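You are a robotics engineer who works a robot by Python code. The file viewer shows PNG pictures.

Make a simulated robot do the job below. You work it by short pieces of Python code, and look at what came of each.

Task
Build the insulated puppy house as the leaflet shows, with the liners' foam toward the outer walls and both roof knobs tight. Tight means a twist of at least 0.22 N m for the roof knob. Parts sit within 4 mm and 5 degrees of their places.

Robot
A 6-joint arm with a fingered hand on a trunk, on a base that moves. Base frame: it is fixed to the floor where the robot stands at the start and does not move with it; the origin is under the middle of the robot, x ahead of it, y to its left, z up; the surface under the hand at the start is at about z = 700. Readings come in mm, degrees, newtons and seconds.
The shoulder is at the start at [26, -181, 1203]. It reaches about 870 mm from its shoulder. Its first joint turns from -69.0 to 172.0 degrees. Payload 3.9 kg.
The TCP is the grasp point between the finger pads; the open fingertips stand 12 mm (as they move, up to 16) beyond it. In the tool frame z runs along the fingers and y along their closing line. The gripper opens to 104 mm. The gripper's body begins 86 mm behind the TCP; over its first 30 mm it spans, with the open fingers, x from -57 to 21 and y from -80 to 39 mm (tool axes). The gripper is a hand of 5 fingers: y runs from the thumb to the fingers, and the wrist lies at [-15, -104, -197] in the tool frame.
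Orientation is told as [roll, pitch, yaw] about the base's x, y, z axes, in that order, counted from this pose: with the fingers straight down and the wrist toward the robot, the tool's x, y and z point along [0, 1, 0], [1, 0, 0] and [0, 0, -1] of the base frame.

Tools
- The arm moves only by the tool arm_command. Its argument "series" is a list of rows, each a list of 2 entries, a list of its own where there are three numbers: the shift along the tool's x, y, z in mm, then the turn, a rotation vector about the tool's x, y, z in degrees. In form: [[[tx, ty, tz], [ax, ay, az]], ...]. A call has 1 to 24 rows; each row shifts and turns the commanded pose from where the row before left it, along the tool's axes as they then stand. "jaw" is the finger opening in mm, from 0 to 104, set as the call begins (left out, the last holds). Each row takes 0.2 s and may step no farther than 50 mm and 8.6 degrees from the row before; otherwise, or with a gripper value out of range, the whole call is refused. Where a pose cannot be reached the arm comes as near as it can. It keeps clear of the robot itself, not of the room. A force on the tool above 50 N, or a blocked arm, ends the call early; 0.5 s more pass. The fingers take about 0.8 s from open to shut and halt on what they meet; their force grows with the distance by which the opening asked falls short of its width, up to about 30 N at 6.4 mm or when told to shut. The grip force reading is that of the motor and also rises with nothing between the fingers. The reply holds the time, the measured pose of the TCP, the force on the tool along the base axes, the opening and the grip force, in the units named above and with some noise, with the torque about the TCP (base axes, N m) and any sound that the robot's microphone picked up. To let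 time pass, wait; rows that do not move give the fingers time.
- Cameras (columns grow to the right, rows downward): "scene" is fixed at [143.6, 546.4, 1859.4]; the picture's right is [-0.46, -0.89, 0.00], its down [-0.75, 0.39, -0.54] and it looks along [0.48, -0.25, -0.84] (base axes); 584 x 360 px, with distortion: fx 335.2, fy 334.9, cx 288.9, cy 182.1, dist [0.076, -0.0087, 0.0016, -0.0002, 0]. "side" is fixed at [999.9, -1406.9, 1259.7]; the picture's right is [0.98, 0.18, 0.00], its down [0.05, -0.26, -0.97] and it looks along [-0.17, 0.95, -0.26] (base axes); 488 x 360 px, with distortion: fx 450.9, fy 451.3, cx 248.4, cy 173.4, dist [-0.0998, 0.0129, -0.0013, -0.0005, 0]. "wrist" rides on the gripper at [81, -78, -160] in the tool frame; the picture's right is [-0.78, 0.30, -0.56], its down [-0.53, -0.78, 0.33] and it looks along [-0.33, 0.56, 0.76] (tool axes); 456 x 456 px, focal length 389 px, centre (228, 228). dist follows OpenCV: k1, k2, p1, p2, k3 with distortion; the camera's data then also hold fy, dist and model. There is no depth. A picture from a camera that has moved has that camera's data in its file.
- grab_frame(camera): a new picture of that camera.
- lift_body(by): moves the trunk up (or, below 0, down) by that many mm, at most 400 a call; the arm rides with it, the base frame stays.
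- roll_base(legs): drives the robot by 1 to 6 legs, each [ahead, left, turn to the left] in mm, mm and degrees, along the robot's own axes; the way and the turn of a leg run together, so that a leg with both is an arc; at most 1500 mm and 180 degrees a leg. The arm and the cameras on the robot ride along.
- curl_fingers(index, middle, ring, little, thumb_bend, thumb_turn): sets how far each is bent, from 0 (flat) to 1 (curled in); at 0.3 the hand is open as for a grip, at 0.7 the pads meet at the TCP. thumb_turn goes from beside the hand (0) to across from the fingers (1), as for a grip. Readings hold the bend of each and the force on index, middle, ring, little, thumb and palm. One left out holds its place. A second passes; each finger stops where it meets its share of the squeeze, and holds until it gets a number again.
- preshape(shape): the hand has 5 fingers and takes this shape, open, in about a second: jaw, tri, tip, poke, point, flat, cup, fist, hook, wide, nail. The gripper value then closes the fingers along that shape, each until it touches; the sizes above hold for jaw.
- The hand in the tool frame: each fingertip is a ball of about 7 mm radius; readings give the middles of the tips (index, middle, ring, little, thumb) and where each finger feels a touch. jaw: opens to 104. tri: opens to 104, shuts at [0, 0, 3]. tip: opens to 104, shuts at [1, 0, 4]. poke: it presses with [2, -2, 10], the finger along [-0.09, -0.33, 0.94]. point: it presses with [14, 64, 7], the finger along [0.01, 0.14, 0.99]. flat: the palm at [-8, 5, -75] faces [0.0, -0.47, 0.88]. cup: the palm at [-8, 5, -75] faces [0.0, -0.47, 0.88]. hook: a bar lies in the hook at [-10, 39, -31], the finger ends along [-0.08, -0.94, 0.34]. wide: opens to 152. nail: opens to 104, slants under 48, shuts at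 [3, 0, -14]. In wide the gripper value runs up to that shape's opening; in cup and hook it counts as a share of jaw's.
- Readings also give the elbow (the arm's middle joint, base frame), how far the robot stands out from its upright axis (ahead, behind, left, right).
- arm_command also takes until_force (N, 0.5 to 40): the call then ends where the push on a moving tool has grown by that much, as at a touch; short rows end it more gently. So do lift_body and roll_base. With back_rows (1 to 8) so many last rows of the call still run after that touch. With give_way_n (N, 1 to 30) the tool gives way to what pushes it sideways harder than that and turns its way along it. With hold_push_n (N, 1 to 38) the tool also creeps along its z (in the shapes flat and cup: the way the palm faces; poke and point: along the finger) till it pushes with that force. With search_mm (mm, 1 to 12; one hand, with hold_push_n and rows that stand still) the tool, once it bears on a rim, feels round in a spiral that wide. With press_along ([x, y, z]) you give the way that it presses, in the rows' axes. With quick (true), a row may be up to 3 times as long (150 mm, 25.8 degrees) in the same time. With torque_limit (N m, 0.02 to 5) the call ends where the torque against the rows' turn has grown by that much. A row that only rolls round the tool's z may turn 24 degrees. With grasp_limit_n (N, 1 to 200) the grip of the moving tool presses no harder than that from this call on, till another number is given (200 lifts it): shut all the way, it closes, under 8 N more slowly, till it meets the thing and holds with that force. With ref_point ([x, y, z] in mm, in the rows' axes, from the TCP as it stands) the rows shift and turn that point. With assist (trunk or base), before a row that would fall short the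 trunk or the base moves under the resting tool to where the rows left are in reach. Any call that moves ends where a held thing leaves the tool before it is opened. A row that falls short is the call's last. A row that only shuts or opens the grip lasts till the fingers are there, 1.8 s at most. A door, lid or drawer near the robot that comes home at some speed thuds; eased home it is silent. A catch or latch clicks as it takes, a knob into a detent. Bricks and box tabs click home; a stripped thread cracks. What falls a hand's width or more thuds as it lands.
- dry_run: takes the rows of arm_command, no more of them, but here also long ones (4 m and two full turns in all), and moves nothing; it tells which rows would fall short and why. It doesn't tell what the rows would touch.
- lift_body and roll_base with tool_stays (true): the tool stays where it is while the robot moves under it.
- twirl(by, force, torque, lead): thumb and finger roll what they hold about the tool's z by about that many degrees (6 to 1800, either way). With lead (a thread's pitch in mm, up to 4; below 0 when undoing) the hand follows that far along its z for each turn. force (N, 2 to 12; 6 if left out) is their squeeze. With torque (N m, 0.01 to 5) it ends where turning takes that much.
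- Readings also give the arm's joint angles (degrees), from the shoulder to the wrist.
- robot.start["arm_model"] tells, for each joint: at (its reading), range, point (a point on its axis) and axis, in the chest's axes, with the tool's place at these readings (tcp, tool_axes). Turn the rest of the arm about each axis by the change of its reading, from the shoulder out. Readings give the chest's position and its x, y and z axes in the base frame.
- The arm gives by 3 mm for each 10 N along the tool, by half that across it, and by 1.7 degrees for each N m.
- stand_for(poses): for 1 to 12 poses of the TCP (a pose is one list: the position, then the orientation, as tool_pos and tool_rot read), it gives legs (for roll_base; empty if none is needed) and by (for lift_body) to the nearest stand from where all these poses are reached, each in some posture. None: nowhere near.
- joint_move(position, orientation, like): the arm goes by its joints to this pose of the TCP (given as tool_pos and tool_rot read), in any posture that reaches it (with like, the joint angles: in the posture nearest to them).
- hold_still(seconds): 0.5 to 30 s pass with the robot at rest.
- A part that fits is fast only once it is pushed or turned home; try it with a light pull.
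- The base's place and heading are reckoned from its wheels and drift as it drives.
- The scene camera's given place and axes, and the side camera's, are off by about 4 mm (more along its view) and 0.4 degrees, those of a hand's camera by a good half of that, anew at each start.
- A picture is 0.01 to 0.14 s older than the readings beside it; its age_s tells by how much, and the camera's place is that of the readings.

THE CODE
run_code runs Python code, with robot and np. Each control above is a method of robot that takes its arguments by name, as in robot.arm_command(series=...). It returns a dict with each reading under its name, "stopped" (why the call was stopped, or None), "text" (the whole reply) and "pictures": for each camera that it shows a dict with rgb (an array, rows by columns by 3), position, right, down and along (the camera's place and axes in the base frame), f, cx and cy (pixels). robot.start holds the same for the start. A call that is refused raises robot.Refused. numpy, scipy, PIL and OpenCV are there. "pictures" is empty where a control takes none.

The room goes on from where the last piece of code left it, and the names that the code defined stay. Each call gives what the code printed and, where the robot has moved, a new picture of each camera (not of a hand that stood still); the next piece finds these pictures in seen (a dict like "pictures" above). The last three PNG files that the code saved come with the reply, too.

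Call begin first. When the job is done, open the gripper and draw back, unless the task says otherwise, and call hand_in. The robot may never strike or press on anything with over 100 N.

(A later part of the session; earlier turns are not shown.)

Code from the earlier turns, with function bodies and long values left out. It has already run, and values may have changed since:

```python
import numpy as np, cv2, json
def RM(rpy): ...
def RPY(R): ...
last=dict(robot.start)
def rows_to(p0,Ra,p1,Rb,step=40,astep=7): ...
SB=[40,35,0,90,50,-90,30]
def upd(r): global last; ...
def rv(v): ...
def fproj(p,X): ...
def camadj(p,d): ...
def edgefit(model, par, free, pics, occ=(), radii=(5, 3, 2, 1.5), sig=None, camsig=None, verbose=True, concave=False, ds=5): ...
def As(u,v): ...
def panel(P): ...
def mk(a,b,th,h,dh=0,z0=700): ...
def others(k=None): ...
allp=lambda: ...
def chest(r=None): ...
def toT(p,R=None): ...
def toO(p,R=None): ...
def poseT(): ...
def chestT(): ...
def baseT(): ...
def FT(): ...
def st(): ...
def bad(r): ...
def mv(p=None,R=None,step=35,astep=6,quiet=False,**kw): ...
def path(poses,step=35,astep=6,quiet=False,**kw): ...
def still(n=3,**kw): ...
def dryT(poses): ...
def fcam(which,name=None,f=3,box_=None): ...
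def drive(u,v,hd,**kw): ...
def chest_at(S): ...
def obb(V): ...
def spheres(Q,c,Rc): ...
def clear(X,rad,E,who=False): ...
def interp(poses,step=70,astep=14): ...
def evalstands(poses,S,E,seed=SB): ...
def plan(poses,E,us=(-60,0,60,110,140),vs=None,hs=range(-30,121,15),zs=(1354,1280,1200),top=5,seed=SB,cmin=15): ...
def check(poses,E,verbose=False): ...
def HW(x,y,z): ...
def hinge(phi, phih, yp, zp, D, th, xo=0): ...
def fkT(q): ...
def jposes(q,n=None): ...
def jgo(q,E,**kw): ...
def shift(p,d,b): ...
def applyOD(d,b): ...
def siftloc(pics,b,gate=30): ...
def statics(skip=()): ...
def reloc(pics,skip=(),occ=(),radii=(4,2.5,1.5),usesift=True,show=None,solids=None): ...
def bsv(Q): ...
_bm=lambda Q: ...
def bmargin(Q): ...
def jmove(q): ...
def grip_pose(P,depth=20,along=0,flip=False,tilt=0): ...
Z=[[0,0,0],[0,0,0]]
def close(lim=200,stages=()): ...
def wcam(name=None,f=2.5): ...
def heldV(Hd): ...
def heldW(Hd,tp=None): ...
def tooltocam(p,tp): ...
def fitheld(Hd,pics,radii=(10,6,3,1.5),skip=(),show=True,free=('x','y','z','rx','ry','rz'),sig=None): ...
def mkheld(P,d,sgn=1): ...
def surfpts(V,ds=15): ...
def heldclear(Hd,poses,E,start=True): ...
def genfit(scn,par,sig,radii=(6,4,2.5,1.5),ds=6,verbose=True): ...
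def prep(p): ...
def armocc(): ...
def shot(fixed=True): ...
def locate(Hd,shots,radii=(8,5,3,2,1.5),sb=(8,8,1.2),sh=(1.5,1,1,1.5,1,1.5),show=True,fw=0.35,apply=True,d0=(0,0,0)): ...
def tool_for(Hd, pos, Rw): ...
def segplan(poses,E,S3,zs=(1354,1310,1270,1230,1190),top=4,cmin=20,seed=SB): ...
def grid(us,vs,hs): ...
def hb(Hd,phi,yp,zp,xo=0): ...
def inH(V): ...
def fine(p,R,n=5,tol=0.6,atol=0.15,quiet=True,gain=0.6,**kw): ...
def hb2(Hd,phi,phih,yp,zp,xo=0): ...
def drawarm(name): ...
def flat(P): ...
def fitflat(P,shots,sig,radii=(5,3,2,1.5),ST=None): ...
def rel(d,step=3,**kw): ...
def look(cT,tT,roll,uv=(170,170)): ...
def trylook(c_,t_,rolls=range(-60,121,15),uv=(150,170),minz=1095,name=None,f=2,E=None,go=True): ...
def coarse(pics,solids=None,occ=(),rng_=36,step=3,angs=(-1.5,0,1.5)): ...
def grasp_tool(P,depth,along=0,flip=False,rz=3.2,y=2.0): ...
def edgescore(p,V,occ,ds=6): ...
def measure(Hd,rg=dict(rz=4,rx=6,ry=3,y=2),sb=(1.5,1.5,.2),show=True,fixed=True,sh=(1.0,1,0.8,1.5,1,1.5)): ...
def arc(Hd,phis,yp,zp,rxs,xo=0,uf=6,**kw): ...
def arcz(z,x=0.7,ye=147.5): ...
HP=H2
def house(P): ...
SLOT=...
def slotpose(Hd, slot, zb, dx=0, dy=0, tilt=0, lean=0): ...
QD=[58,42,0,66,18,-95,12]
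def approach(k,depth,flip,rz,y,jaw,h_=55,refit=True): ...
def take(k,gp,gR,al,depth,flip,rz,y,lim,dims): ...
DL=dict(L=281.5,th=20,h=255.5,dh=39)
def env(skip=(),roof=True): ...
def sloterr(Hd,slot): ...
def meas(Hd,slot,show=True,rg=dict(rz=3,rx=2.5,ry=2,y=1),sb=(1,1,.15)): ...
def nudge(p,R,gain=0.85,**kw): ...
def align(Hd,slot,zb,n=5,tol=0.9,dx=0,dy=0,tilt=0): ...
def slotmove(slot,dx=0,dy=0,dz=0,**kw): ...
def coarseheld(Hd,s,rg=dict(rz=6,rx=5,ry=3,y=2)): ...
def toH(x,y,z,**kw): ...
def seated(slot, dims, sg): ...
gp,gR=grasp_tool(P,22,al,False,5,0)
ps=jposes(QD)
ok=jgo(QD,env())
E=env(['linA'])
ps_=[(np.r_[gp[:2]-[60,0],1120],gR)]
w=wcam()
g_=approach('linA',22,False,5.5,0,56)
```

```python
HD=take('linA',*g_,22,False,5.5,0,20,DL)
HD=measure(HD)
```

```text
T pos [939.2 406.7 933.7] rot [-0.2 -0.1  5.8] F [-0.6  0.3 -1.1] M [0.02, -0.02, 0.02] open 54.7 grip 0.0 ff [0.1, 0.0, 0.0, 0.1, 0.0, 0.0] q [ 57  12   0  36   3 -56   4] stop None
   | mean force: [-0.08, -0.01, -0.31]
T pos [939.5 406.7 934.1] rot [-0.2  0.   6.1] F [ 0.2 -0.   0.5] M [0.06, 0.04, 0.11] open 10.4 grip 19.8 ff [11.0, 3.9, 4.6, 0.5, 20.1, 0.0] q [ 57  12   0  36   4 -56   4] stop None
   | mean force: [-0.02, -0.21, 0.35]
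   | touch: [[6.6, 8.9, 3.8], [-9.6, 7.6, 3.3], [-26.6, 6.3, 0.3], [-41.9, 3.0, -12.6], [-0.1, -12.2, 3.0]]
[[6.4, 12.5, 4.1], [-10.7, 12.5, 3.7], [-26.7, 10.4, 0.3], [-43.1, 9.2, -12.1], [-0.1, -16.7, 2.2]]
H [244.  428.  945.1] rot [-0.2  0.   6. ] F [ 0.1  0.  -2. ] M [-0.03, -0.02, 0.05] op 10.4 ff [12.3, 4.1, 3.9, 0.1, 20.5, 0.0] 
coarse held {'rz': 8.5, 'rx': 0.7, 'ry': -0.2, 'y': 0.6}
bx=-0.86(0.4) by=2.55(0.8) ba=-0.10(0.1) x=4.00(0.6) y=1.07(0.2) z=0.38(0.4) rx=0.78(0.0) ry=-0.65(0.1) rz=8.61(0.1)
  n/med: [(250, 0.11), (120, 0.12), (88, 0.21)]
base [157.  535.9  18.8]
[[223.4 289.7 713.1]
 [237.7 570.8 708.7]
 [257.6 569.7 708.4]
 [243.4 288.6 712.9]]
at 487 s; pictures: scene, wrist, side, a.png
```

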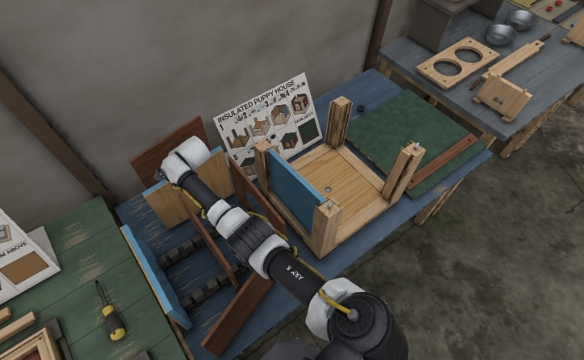

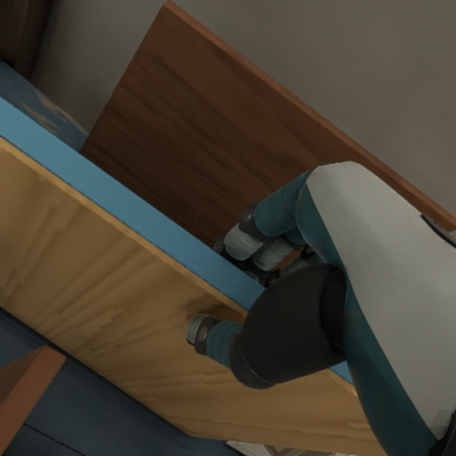

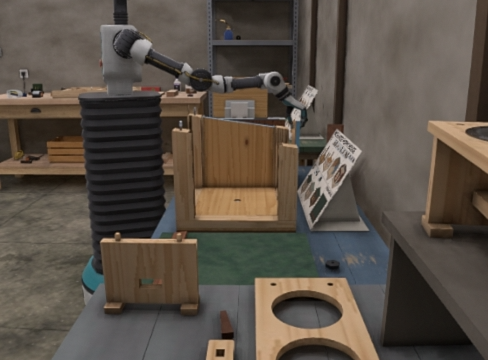

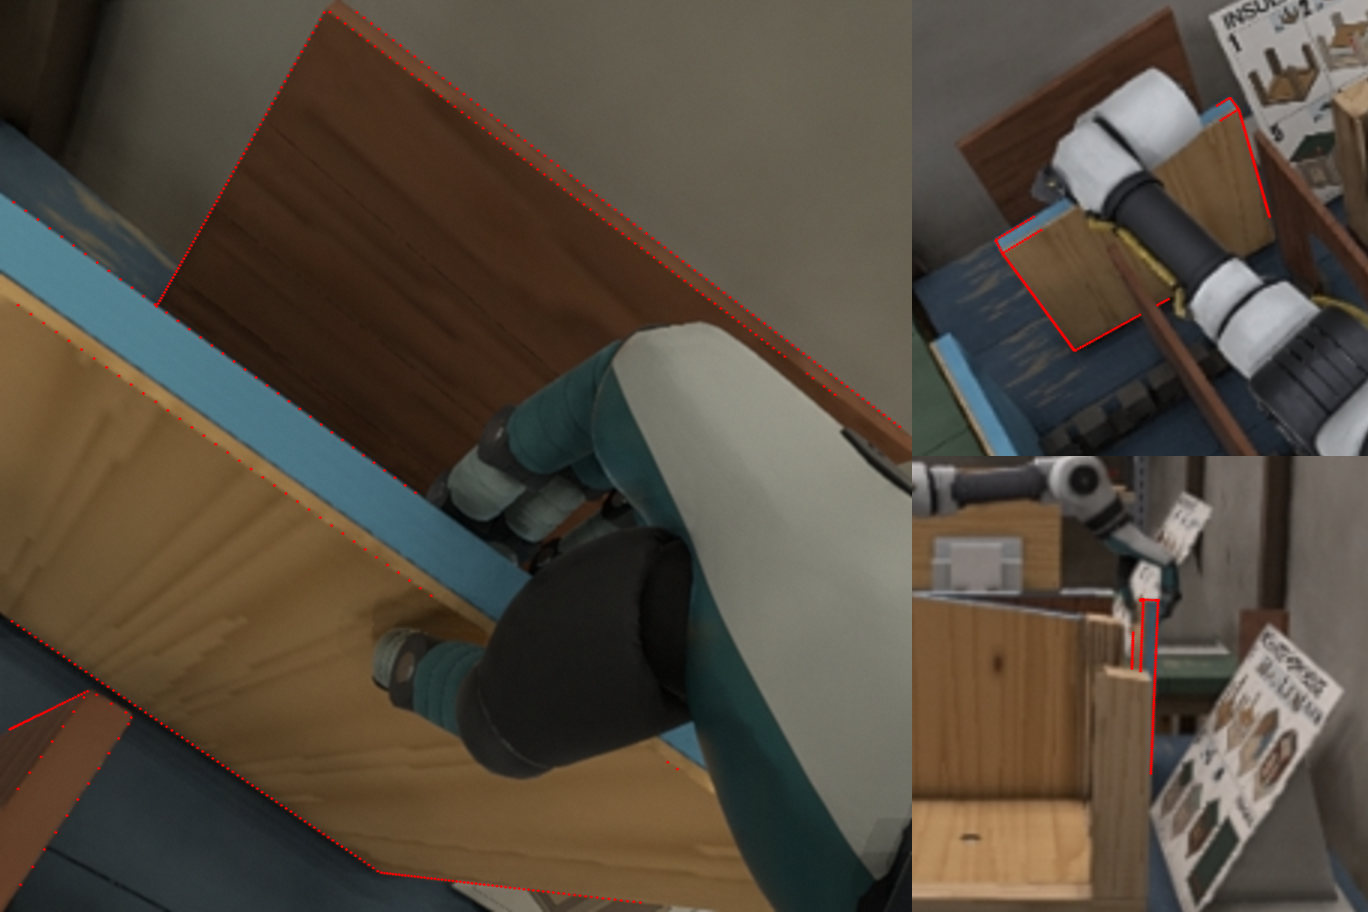

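```python
E=env()
p,R=poseT()
heldclear(HD,[(p+[0,0,330],R)],{k:v for k,v in E.items() if k!='table'})
mv(p+[0,0,130],R,step=15,until_force=6)
upd(robot.lift_body(by=55));print(chestT()[0]);p,R=poseT()
tg=[(np.r_[p[:2],1320],R)]
if check(tg,E): path(tg,step=20)
```

```text
held clear [('door', 37), ('backwall', 47), ('leaf2', 66), ('backliner', 95)]
T pos [ 936.4  406.  1075.2] rot [-0.2 -0.2  5.8] F [ 0.9  0.4 -2.2] M [-0.03, -0.01, -0.03] open 10.1 grip 19.7 ff [11.7, 3.6, 4.8, 0.1, 20.5, 0.0] q [ 62  13   0  52   4 -77   4] stop None
   | touch: [[7.3, 10.1, 4.1], [-11.1, 6.7, 4.1], [-25.2, 5.0, -0.3], -, [0.2, -11.4, 2.0]]
[ 144.2  524.5 1348.5]
check: margin 29 err 0.0 clear 194 ('wall1', 3) qend [ 89.  11.   0.  33.  -1. -86.   1.]
T pos [ 936.3  407.4 1323.7] rot [-0.2 -0.2  5.8] F [ 0.1 -0.1 -1.8] M [0.05, 0.0, 0.02] open 9.7 grip 19.4 ff [12.6, 4.4, 4.0, 0.1, 21.2, 0.1] q [ 89  11   0  35  -1 -87   1] stop None
   | touch: [[6.3, 8.7, 3.9], [-9.8, 7.6, 4.7], [-27.1, 5.6, -0.3], -, [-1.1, -12.1, 2.4]]
at 497 s; pictures: scene, wrist, side
```

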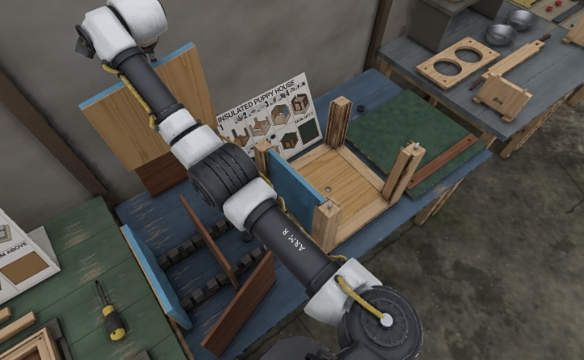

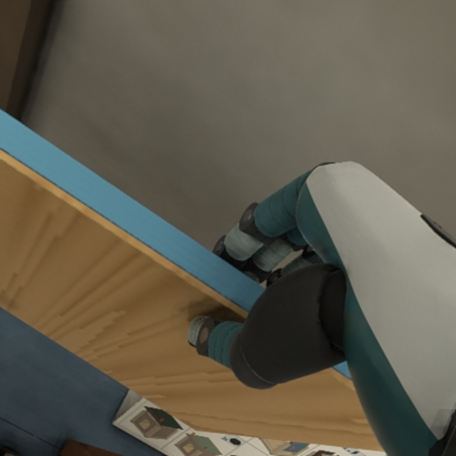

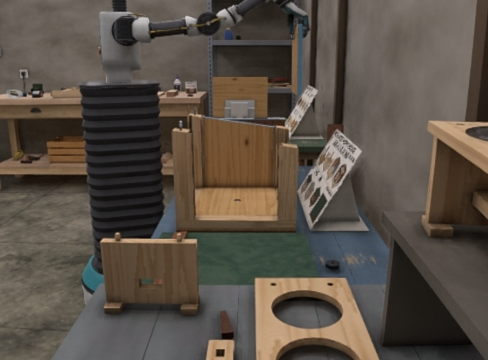

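```python
pA,RA=slotpose(HD,'linR',1080);pB,_=slotpose(HD,'linR',745);print(pA,RPY(RA))
SS=np.array([[160,450,10,1350],[160,400,0,1350],[160,350,-10,1350],[160,300,-20,1350],[160,350,0,1350],[160,300,-10,1350],[160,250,-20,1350],[160,380,-10,1350],[160,330,-20,1350]],float)
for ps_ in ([(pA,RA),(pA-[0,0,1],RA)],[(pA-[0,0,100],RA),(pA-[0,0,101],RA)],[(pB,RA),(pB-[0,0,1],RA)]):
    mg,cl,Q=evalstands(ps_,SS,E,SB)
    for s,m,c,q in zip(SS,mg,cl,Q): print(s,round(m),round(c),q.round())
    print()
```

```text
[ 693.9 -191.3 1314.3] [  0.6  -0.8 -81.2]
[ 160.  450.   10. 1350.] 15 214 [  78.   46.    0.   46.  -18. -100.   41.]
[ 160.  400.    0. 1350.] 12 215 [  79.   29.    0.   48.  -25. -103.   43.]
[ 160.  350.  -10. 1350.] 12 229 [  81.   12.    0.   45.  -31. -103.   47.]
[ 160.  300.  -20. 1350.] 14 254 [  84.   -4.    0.   38.  -35. -101.   52.]
[ 160.  350.    0. 1350.] 5 199 [  74.   25.    0.   58.  -26. -110.   44.]
[ 160.  300.  -10. 1350.] 6 215 [  78.    7.    0.   54.  -34. -109.   47.]
[ 160.  250.  -20. 1350.] 8 242 [  81.   -9.    0.   46.  -38. -107.   52.]
[ 160.  380.  -10. 1350.] 17 245 [ 85.  14.   0.  37. -30. -98.  47.]
[ 160.  330.  -20. 1350.] 11 269 [ 88.  -1.   0.  31. -33. -97.  52.]

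[ 160.  450.   10. 1350.] 16 152 [ 54.  51.   0.  59.  -2. -99.  52.]
[ 160.  400.    0. 1350.] 14 148 [  62.   31.    0.   58.  -17. -101.   50.]
[ 160.  350.  -10. 1350.] 15 161 [  67.   12.    0.   55.  -27. -100.   51.]
[ 160.  300.  -20. 1350.] 17 185 [ 70.  -4.   0.  48. -35. -98.  54.]
[ 160.  350.    0. 1350.] 7 143 [  59.   27.    0.   68.  -19. -108.   51.]
[ 160.  300.  -10. 1350.] 10 154 [  64.    7.    0.   62.  -31. -105.   51.]
[ 160.  250.  -20. 1350.] 13 179 [  67.  -10.    0.   55.  -39. -102.   54.]
[ 160.  380.  -10. 1350.] 19 170 [ 69.  15.   0.  49. -26. -96.  50.]
[ 160.  330.  -20. 1350.] 21 193 [ 73.  -1.   0.  43. -33. -94.  54.]

[ 160.  450.   10. 1350.] 30 76 [ 31.  45.   0.  50.   3. -74.  69.]
[ 160.  400.    0. 1350.] 29 76 [ 42.  28.   0.  49. -13. -77.  66.]
[ 160.  350.  -10. 1350.] 24 76 [ 48.  11.   0.  44. -26. -76.  67.]
[ 160.  300.  -20. 1350.] 16 76 [ 53.  -4.   0.  36. -37. -74.  70.]
[ 160.  350.    0. 1350.] 31 76 [ 37.  24.   0.  60. -16. -84.  69.]
[ 160.  300.  -10. 1350.] 30 76 [ 44.   7.   0.  53. -30. -82.  68.]
[ 160.  250.  -20. 1350.] 14 76 [ 49.  -9.   0.  44. -41. -79.  70.]
[ 160.  380.  -10. 1350.] 17 76 [ 52.  14.   0.  37. -25. -71.  66.]
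[ 160.  330.  -20. 1350.] 8 76 [ 57.  -1.   0.  28. -36. -69.  70.]
at 497 s; pictures: none, as the robot has not moved
```

```python
print(heldW(HD)[:,2].min())
drive(155,370,-10)
pA,RA=slotpose(HD,'linR',1085);ps_=[(pA,RA)]
if check(ps_,E) and heldclear(HD,ps_,E)>15: path(ps_,step=20,astep=3)
upd(robot.hold_still(seconds=0.8))
w=wcam('b.png')
```

```text
1087.1189872133978
T pos [ 780.9 -112.3 1323.2] rot [ -0.2  -0.1 -22.7] F [ 0.1  0.7 -1.3] M [-0.01, 0.0, 0.0] open 9.7 grip 20.1 ff [12.6, 4.1, 4.0, 0.2, 21.0, 0.0] q [ 89  11   0  35  -1 -87   1] stop None
   | touch: [[6.2, 9.5, 3.6], [-9.5, 7.3, 4.1], [-26.6, 5.5, -0.6], -, [-1.3, -12.2, 2.5]]
base [159.4 371.5  -9.8]
check: margin 16 err 0.0 clear 238 ('stud1', 3) qend [ 84.  13.   0.  38. -30. -99.  47.]
held clear [('stud-1', 32), ('post-1-1', 55), ('post1-1', 101), ('PlinB', 138)]
T pos [ 692.5 -193.4 1318.3] rot [  0.5  -0.9 -81.1] F [-0.5  0.5 -2. ] M [-0.02, -0.01, 0.01] open 9.7 grip 19.7 ff [12.6, 3.9, 3.9, 0.2, 20.6, 0.1] q [ 84  14   0  39 -30 -99  47] stop None
   | touch: [[5.9, 9.4, 4.3], [-11.3, 6.7, 4.0], [-27.1, 4.6, -0.3], -, [0.8, -12.5, 2.8]]
at 506 s; pictures: scene, wrist, side, b.png
```

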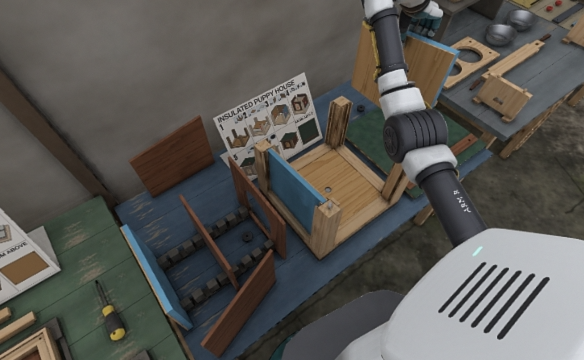

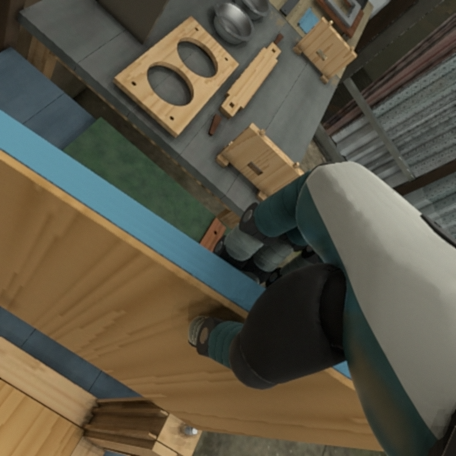

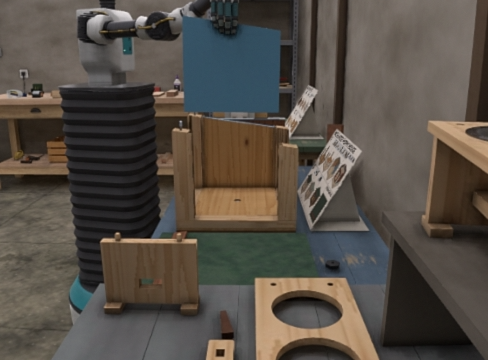

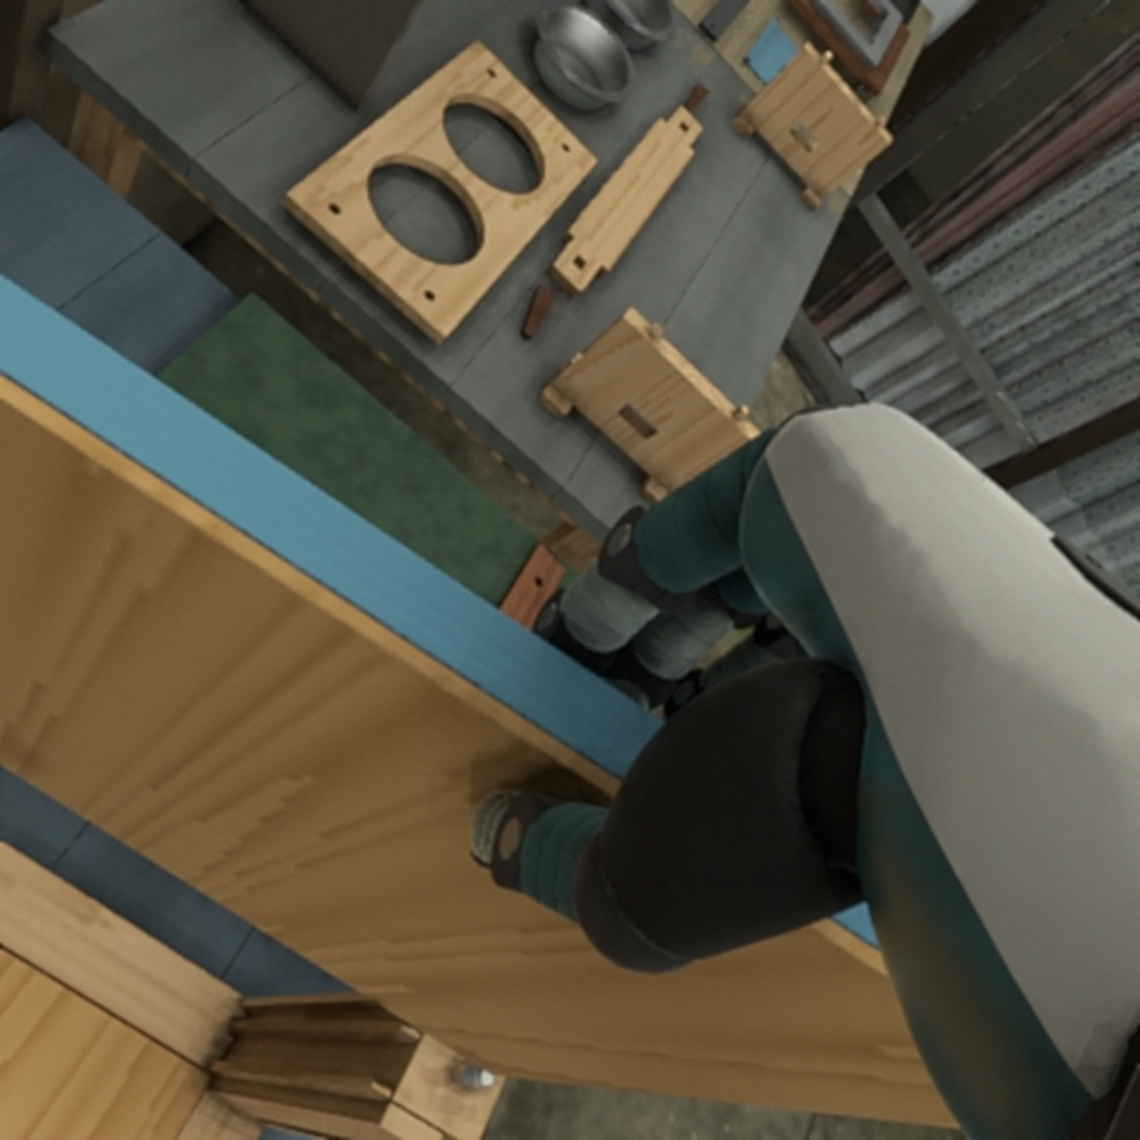

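```python
w=wcam();coarse([w],occ=[heldW(HD)],rng_=24,step=2,angs=(-1,0,1))
HD=measure(HD,sb=(4,4,.8));e=sloterr(HD,'linR')
```

```text
coarse [(266, [4.3, 2.4, -1.0]), (263, [2.3, 2.4, -1.0])] median 62
coarse held {'rz': 6.5, 'rx': 0.3, 'ry': -1.6, 'y': -0.1}
bx=-3.10(1.1) by=-1.06(0.8) ba=0.18(0.1) x=3.31(0.6) y=-0.50(0.2) z=0.80(0.4) rx=0.15(0.0) ry=-1.25(0.1) rz=6.74(0.1)
  n/med: [(536, 0.22), (99, 0.13), (167, 0.23)]
base [160.6 372.8 -10.6]
[[-152.8 -171.  1085.1]
 [ 128.7 -165.4 1081.9]
 [ 129.1 -185.4 1082.2]
 [-152.4 -191.  1085.4]]
  slot: along=-11.9 ym=13.0 yp=7.4 zm=1085.3 zp=1082.1 topy=6.7
at 506 s; pictures: a.png
```

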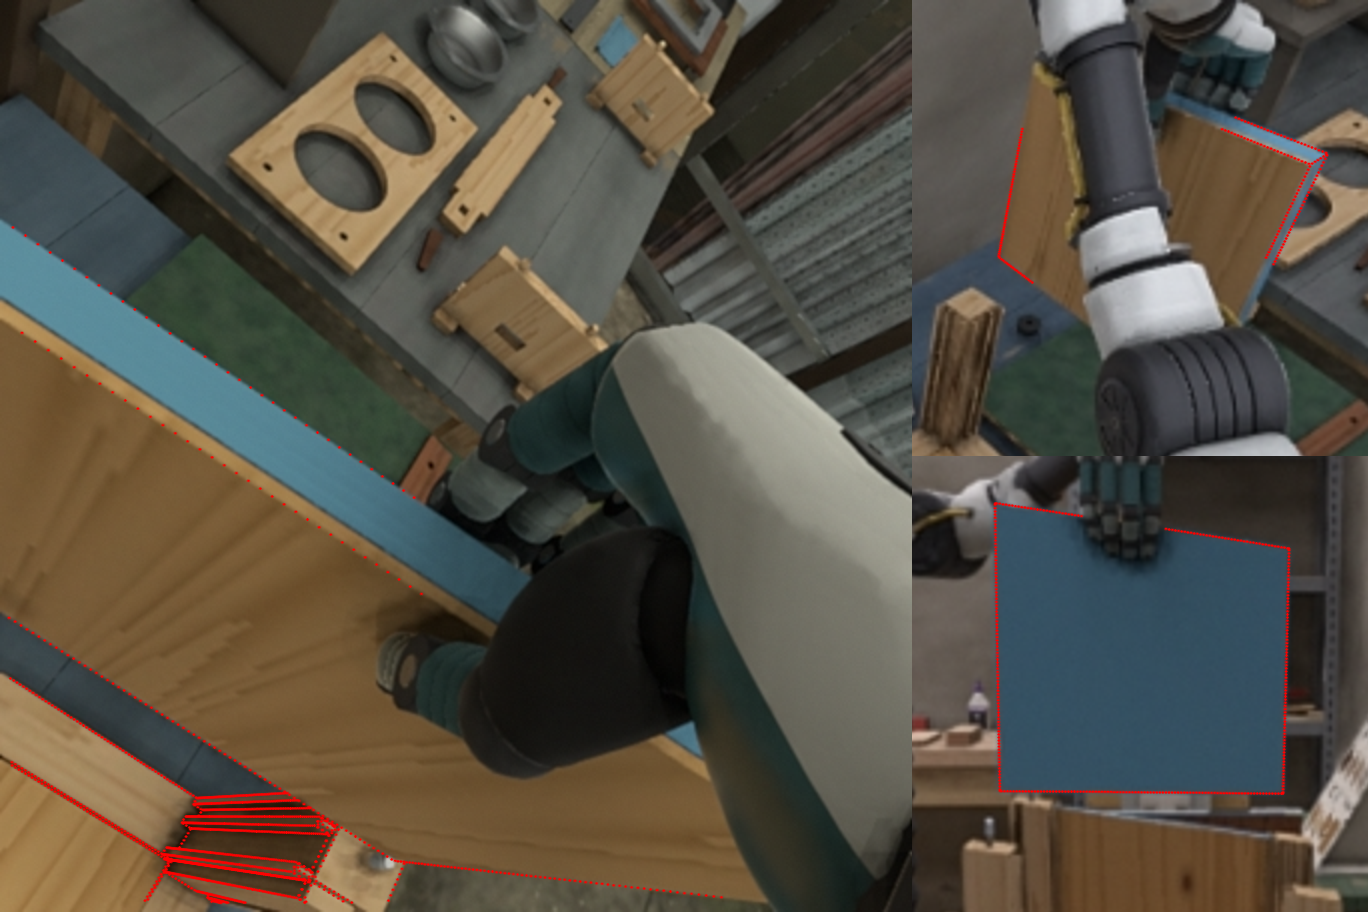

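```python
def corr(Hd,slot,e,zb=None,dx=0,dy=0,yaw=True,tilt=False,gain=0.9,**kw):
    # move by translation (and yaw / in-plane tilt about the bottom edge's middle) so that the bottom edge meets the target
    x,y,yw=SLOT[slot];R0_=RM([0,0,yw+HP['yaw']]);p,R=poseT();V=heldW(Hd);m=V[:4].mean(0)
    d=R0_@np.array([dx-e['along'],dy-(e['ym']+e['yp'])/2,0 if zb is None else (e['zm']+e['zp'])/2-zb]);d[:2]*=gain
    a=-np.degrees((e['yp']-e['ym'])/Hd['L'])*gain if yaw else 0
    t_=np.degrees((e['zm']-e['zp'])/Hd['L'])*gain if tilt else 0
    Q=R0_@rv([0,t_,a])@R0_.T;pn=m+d+Q@(p-m);Rn=Q@R
    r=upd(robot.arm_command(series=rows_to(p,R,pn,Rn,4,1.0)[:21]+[Z]*3,**kw))
    if bad(r): st()
    return not bad(r)
def align2(Hd,slot,e,zb,n=4,tol=0.9,dx=0,dy=0):
    for i in range(n):
        if not corr(Hd,slot,e,zb,dx,dy,yaw=abs(e['ym']-e['yp'])>0.7,until_force=4): break
        Hd,e=meas(Hd,slot)
        if max(abs(e['along']-dx),abs(e['ym']-dy),abs(e['yp']-dy))<tol and abs((e['zm']+e['zp'])/2-zb)<3: break
    return Hd,e
nudge(*slotpose(HD,'linR',1068),until_force=4);HD,e=meas(HD,'linR')
HD,e=align2(HD,'linR',e,1034,dx=0.5)
```

```text
coarse held {'rz': 6.4, 'rx': 0.2, 'ry': -1.5, 'y': -1.1}
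bx=0.13(0.7) by=-0.62(0.6) ba=-0.07(0.1) x=3.11(0.5) y=-1.44(0.2) z=1.02(0.3) rx=-0.02(0.0) ry=-1.45(0.1) rz=6.64(0.1)
  n/med: [(555, 0.18), (96, 0.08), (167, 0.24)]
base [160.7 372.1 -10.7]
  slot: along=-1.4 ym=-1.3 yp=-2.6 zm=1068.6 zp=1067.9 topy=-1.7
coarse held {'rz': 6.3, 'rx': -0.0, 'ry': -0.1, 'y': -0.8}
bx=0.04(0.7) by=0.24(0.6) ba=0.07(0.1) x=2.83(0.5) y=-0.05(0.2) z=1.30(0.3) rx=0.05(0.0) ry=-1.14(0.1) rz=6.69(0.1)
  n/med: [(524, 0.24), (92, 0.14), (168, 0.17)]
base [160.8 372.4 -10.6]
  slot: along=2.0 ym=-0.3 yp=-1.8 zm=1034.4 zp=1035.1 topy=-0.4
coarse held {'rz': 6.7, 'rx': 0.1, 'ry': -1.1, 'y': 0.6}
bx=0.46(0.7) by=-0.43(0.6) ba=0.04(0.1) x=2.08(0.5) y=0.11(0.2) z=0.66(0.3) rx=0.12(0.0) ry=-1.05(0.1) rz=6.61(0.1)
  n/med: [(527, 0.22), (92, 0.13), (170, 0.18)]
base [161.2 371.9 -10.6]
  slot: along=0.4 ym=-0.3 yp=0.5 zm=1033.8 zp=1034.0 topy=1.4
at 512 s; pictures: scene, wrist, side, a.png
```

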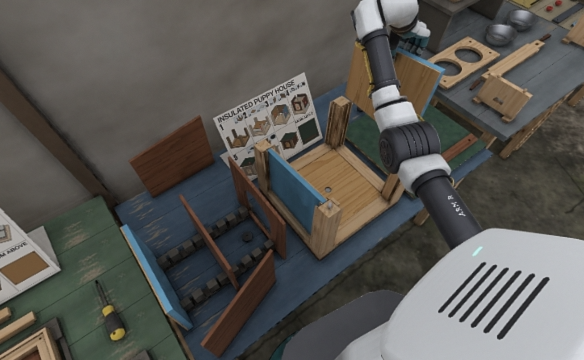

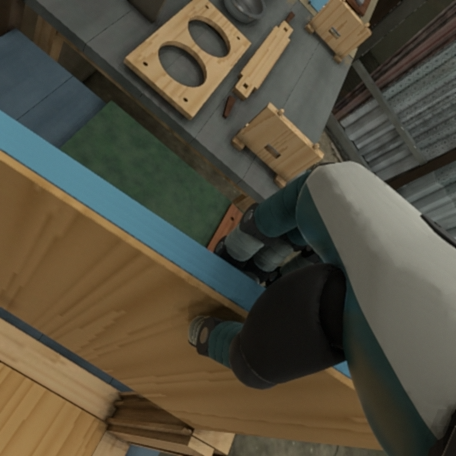

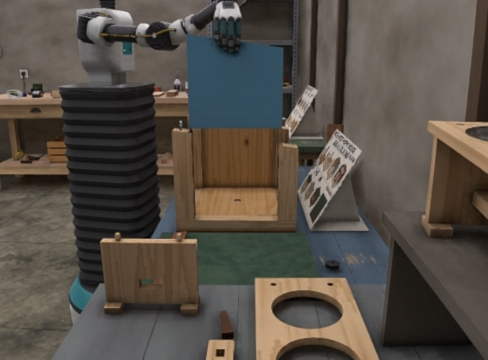

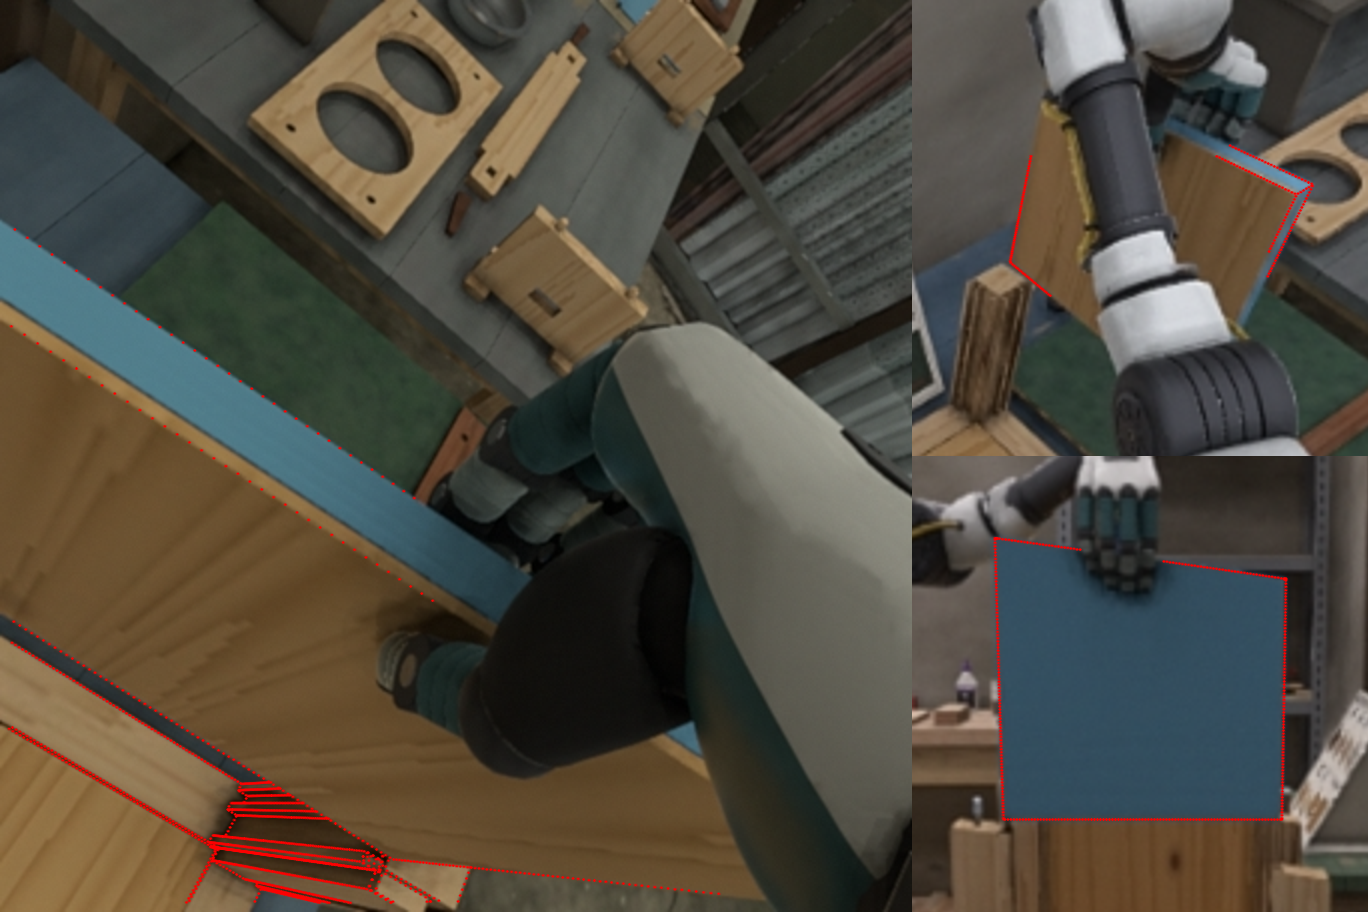

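```python
slotmove('linR',dx=1.5,dz=-20,step=2,until_force=2)
HD,e=meas(HD,'linR')
```

```text
H [   1.  -170.8 1249.5] rot [  1.4   0.1 -83.4] F [-0.2  0.2 -1.8] M [-0.03, 0.01, -0.01] op 9.7 ff [12.9, 4.2, 2.5, 0.4, 19.8, 0.0] 
coarse held {'rz': 6.3, 'rx': 0.1, 'ry': -1.7, 'y': -0.5}
bx=-0.73(0.6) by=0.33(0.6) ba=-0.06(0.1) x=2.02(0.5) y=-0.79(0.2) z=1.49(0.3) rx=0.07(0.0) ry=-1.24(0.1) rz=6.56(0.1)
  n/med: [(496, 0.23), (92, 0.14), (202, 0.24)]
base [160.5 372.3 -10.6]
  slot: along=2.2 ym=0.5 yp=1.4 zm=1013.7 zp=1014.4 topy=2.1
at 515 s; pictures: scene, wrist, side, a.png
```

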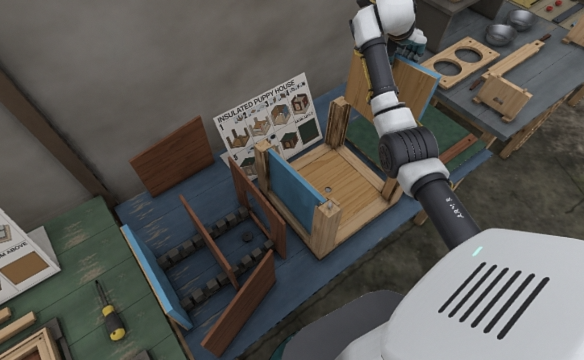

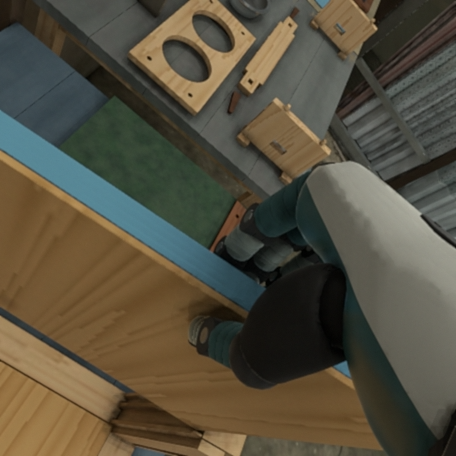

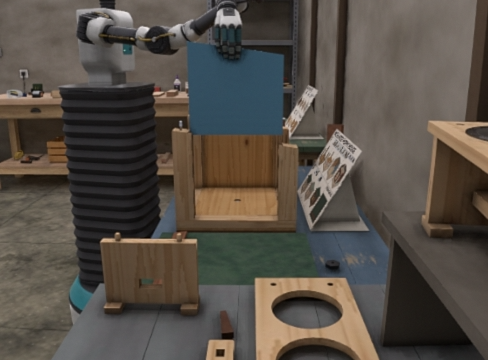

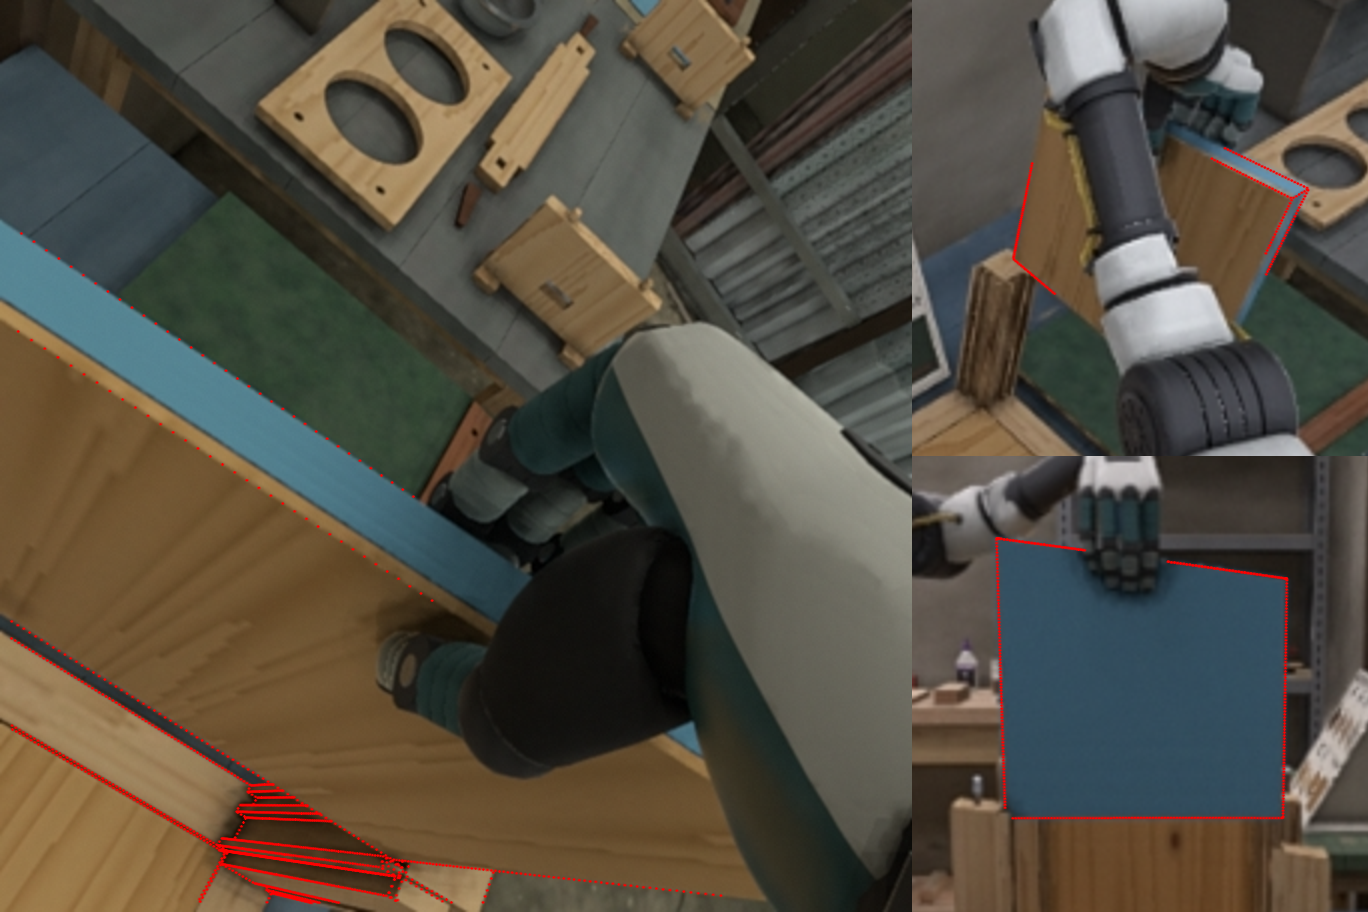

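```python
HD,e=align2(HD,'linR',e,992,n=3,tol=0.9,dx=-1.5)
```

```text
coarse held {'rz': 6.0, 'rx': 0.5, 'ry': -0.5, 'y': -0.8}
bx=0.04(0.6) by=-0.02(0.5) ba=0.01(0.1) x=2.03(0.6) y=-0.97(0.2) z=1.75(0.4) rx=0.56(0.0) ry=-0.52(0.2) rz=6.19(0.1)
  n/med: [(453, 0.23), (89, 0.29), (196, 0.29)]
base [160.5 372.2 -10.6]
  slot: along=1.1 ym=-2.8 yp=-3.8 zm=990.3 zp=994.4 topy=0.2
coarse held {'rz': 5.9, 'rx': 1.0, 'ry': 0.4, 'y': -0.4}
bx=0.22(0.6) by=-0.28(0.5) ba=-0.02(0.1) x=2.16(0.6) y=-0.44(0.2) z=1.36(0.4) rx=0.99(0.0) ry=0.18(0.2) rz=6.15(0.1)
  n/med: [(440, 0.24), (89, 0.52), (193, 0.3)]
base [160.9 372.  -10.6]
  slot: along=1.7 ym=-1.7 yp=-2.7 zm=987.9 zp=995.3 topy=3.4
coarse held {'rz': 6.2, 'rx': 1.4, 'ry': 0.6, 'y': -1.0}
bx=-0.30(0.7) by=0.77(0.5) ba=0.02(0.1) x=1.83(0.6) y=-1.41(0.2) z=1.07(0.4) rx=1.31(0.1) ry=0.88(0.1) rz=6.21(0.1)
  n/med: [(444, 0.26), (93, 0.39), (197, 0.29)]
base [160.6 372.7 -10.6]
  slot: along=1.7 ym=-0.9 yp=-1.2 zm=987.2 zp=997.9 topy=6.1
at 519 s; pictures: scene, wrist, side, a.png
```

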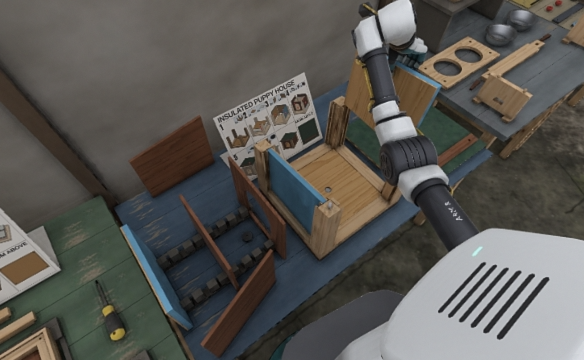

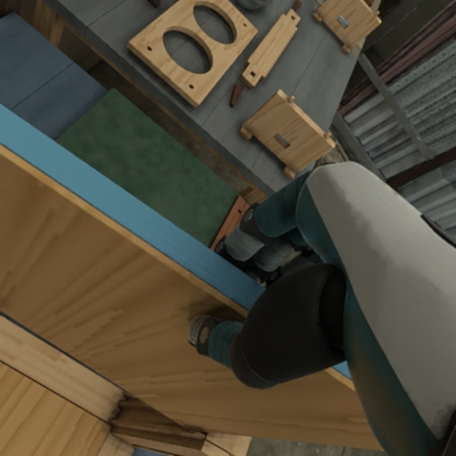

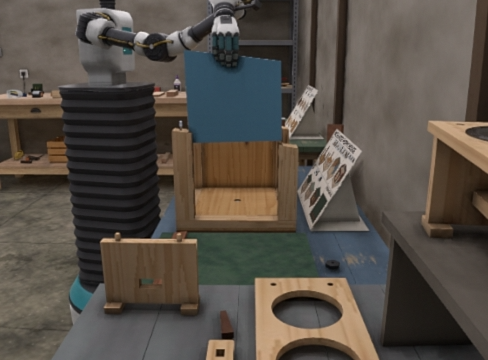

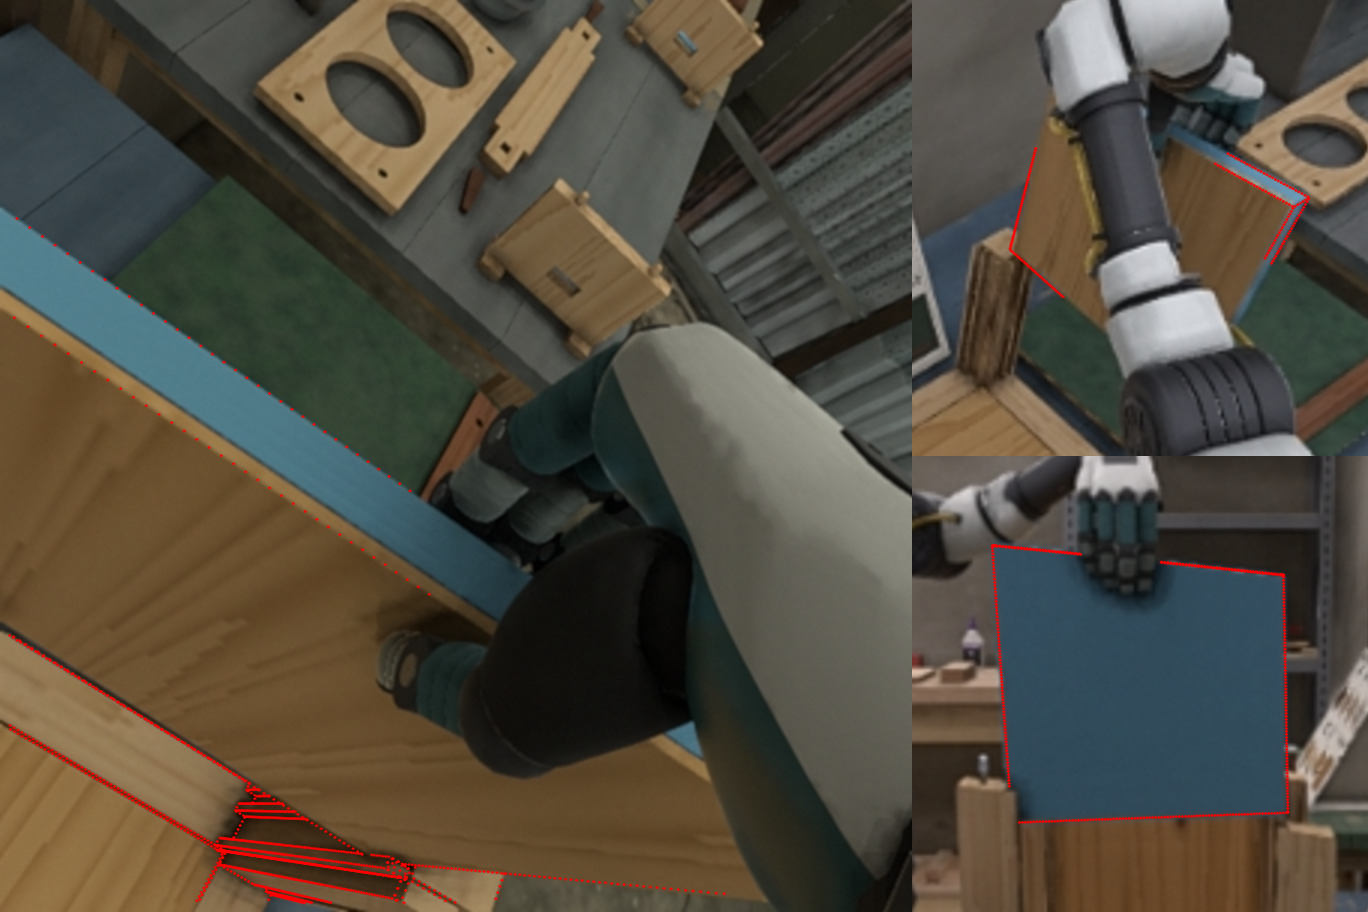

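```python
corr(HD,'linR',e,992,dx=e['along']-0.5,dy=(e['ym']+e['yp'])/2-6.5,yaw=False,tilt=True,gain=1.0,until_force=4)
HD,e=meas(HD,'linR');st()
```

```text
coarse held {'rz': 5.9, 'rx': 0.6, 'ry': 2.2, 'y': -0.8}
bx=0.77(0.7) by=0.29(0.5) ba=0.00(0.1) x=1.25(0.6) y=0.02(0.2) z=0.87(0.4) rx=0.86(0.0) ry=0.86(0.2) rz=6.18(0.1)
  n/med: [(476, 0.22), (86, 0.41), (193, 0.36)]
base [161.2 373.  -10.6]
  slot: along=2.6 ym=-4.1 yp=-4.7 zm=990.9 zp=991.1 topy=-1.6
T pos [ 699.2 -190.  1225.9] rot [ -0.8  -0.2 -83.5] F [-0.2 -0.4 -3.2] M [0.0, -0.06, 0.01] open 9.9 grip 19.9 ff [13.6, 2.9, 1.4, 1.3, 19.3, 0.0] q [ 74  12   0  42 -29 -96  53] stop None
   | mean force: [0.14, 0.24, -1.96]
   | touch: [[5.8, 8.5, 3.6], [-10.9, 6.9, 4.3], [-27.4, 5.3, 0.8], [-41.3, 3.5, -13.2], [-0.8, -11.5, 3.3]]
at 521 s; pictures: scene, wrist, side, a.png
```

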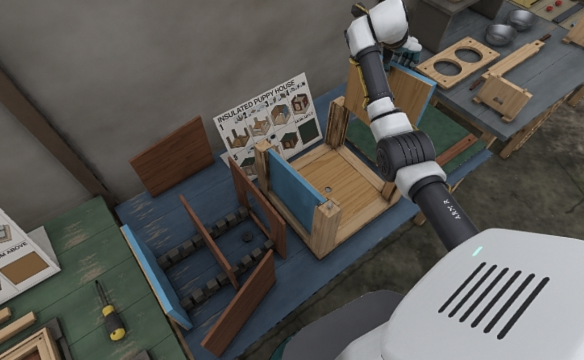

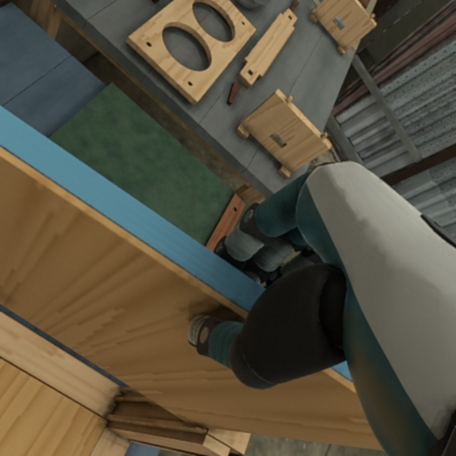

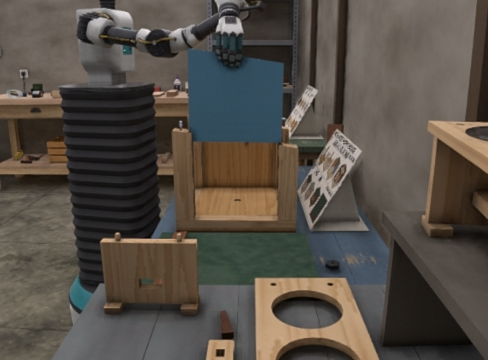

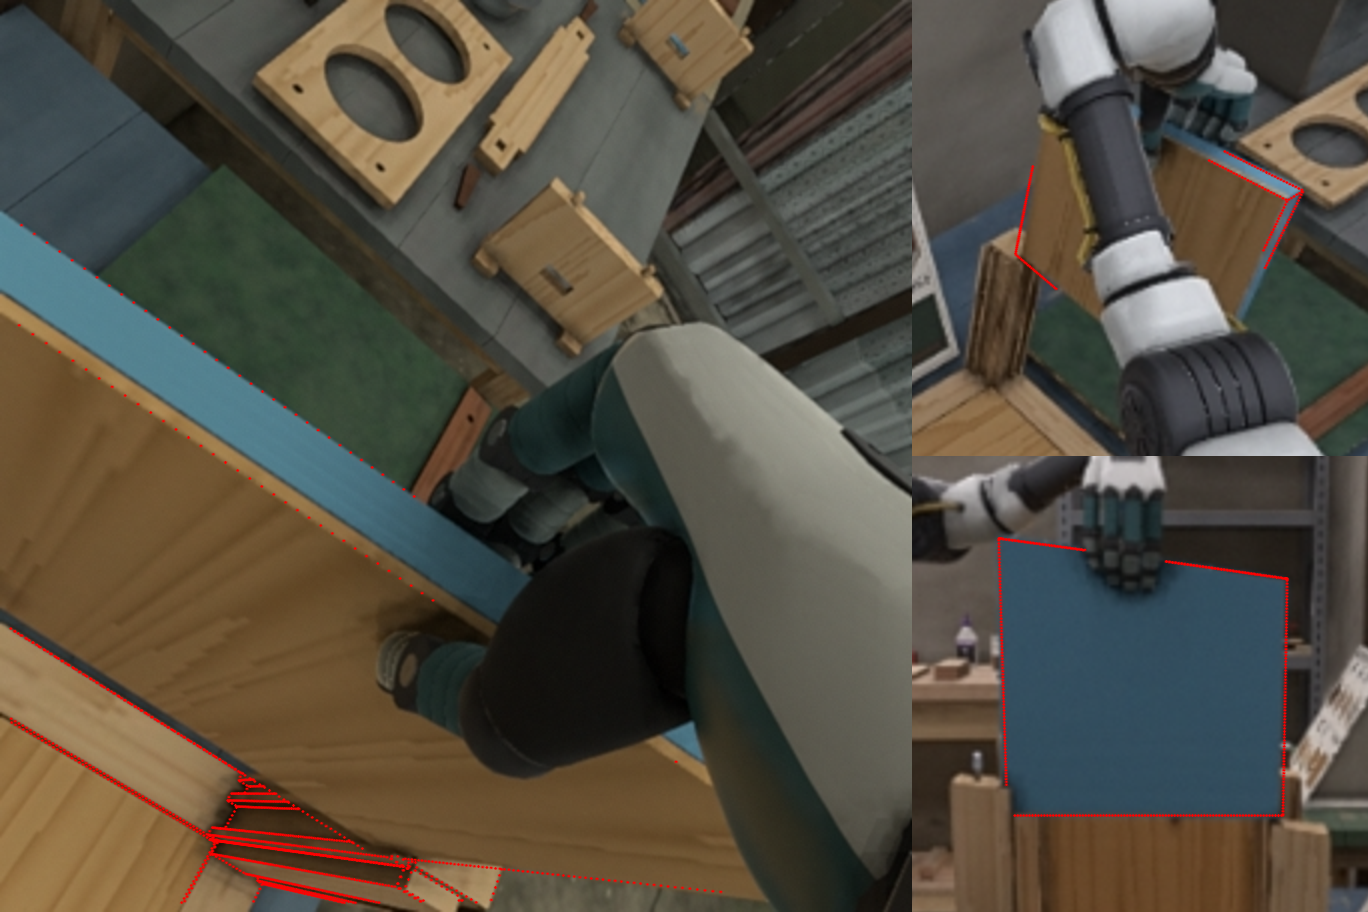

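```python
slotmove('linR',dx=-2.2,dy=1.6,dz=-1,step=2,until_force=3)
slotmove('linR',dz=-13,step=1.5,until_force=2)
HD,e=meas(HD,'linR')
```

```text
H [  -0.9 -167.9 1224.7] rot [ -0.7  -0.2 -83.5] F [-0.1 -0.2 -1.4] M [-0.0, -0.09, 0.01] op 9.9 ff [13.6, 2.8, 1.4, 1.3, 19.3, 0.0] 
H [  -1.1 -169.2 1219.1] rot [ -0.7  -0.1 -83.5] F [-0.1 -0.3 -1.7] M [-0.0, -0.09, 0.01] op 9.9 ff [13.9, 2.9, 1.5, 1.3, 19.5, 0.1] stopped in row 7: the force on the tool 
coarse held {'rz': 6.5, 'rx': 0.2, 'ry': 0.4, 'y': -0.6}
bx=-0.39(0.7) by=-0.39(0.5) ba=-0.10(0.1) x=2.11(0.5) y=-1.58(0.2) z=1.30(0.3) rx=-0.02(0.0) ry=1.48(0.1) rz=6.59(0.1)
  n/med: [(496, 0.2), (89, 0.19), (196, 0.18)]
base [160.9 372.6 -10.7]
  slot: along=2.7 ym=0.2 yp=2.1 zm=981.8 zp=985.7 topy=0.6
at 524 s; pictures: scene, wrist, side, a.png
```

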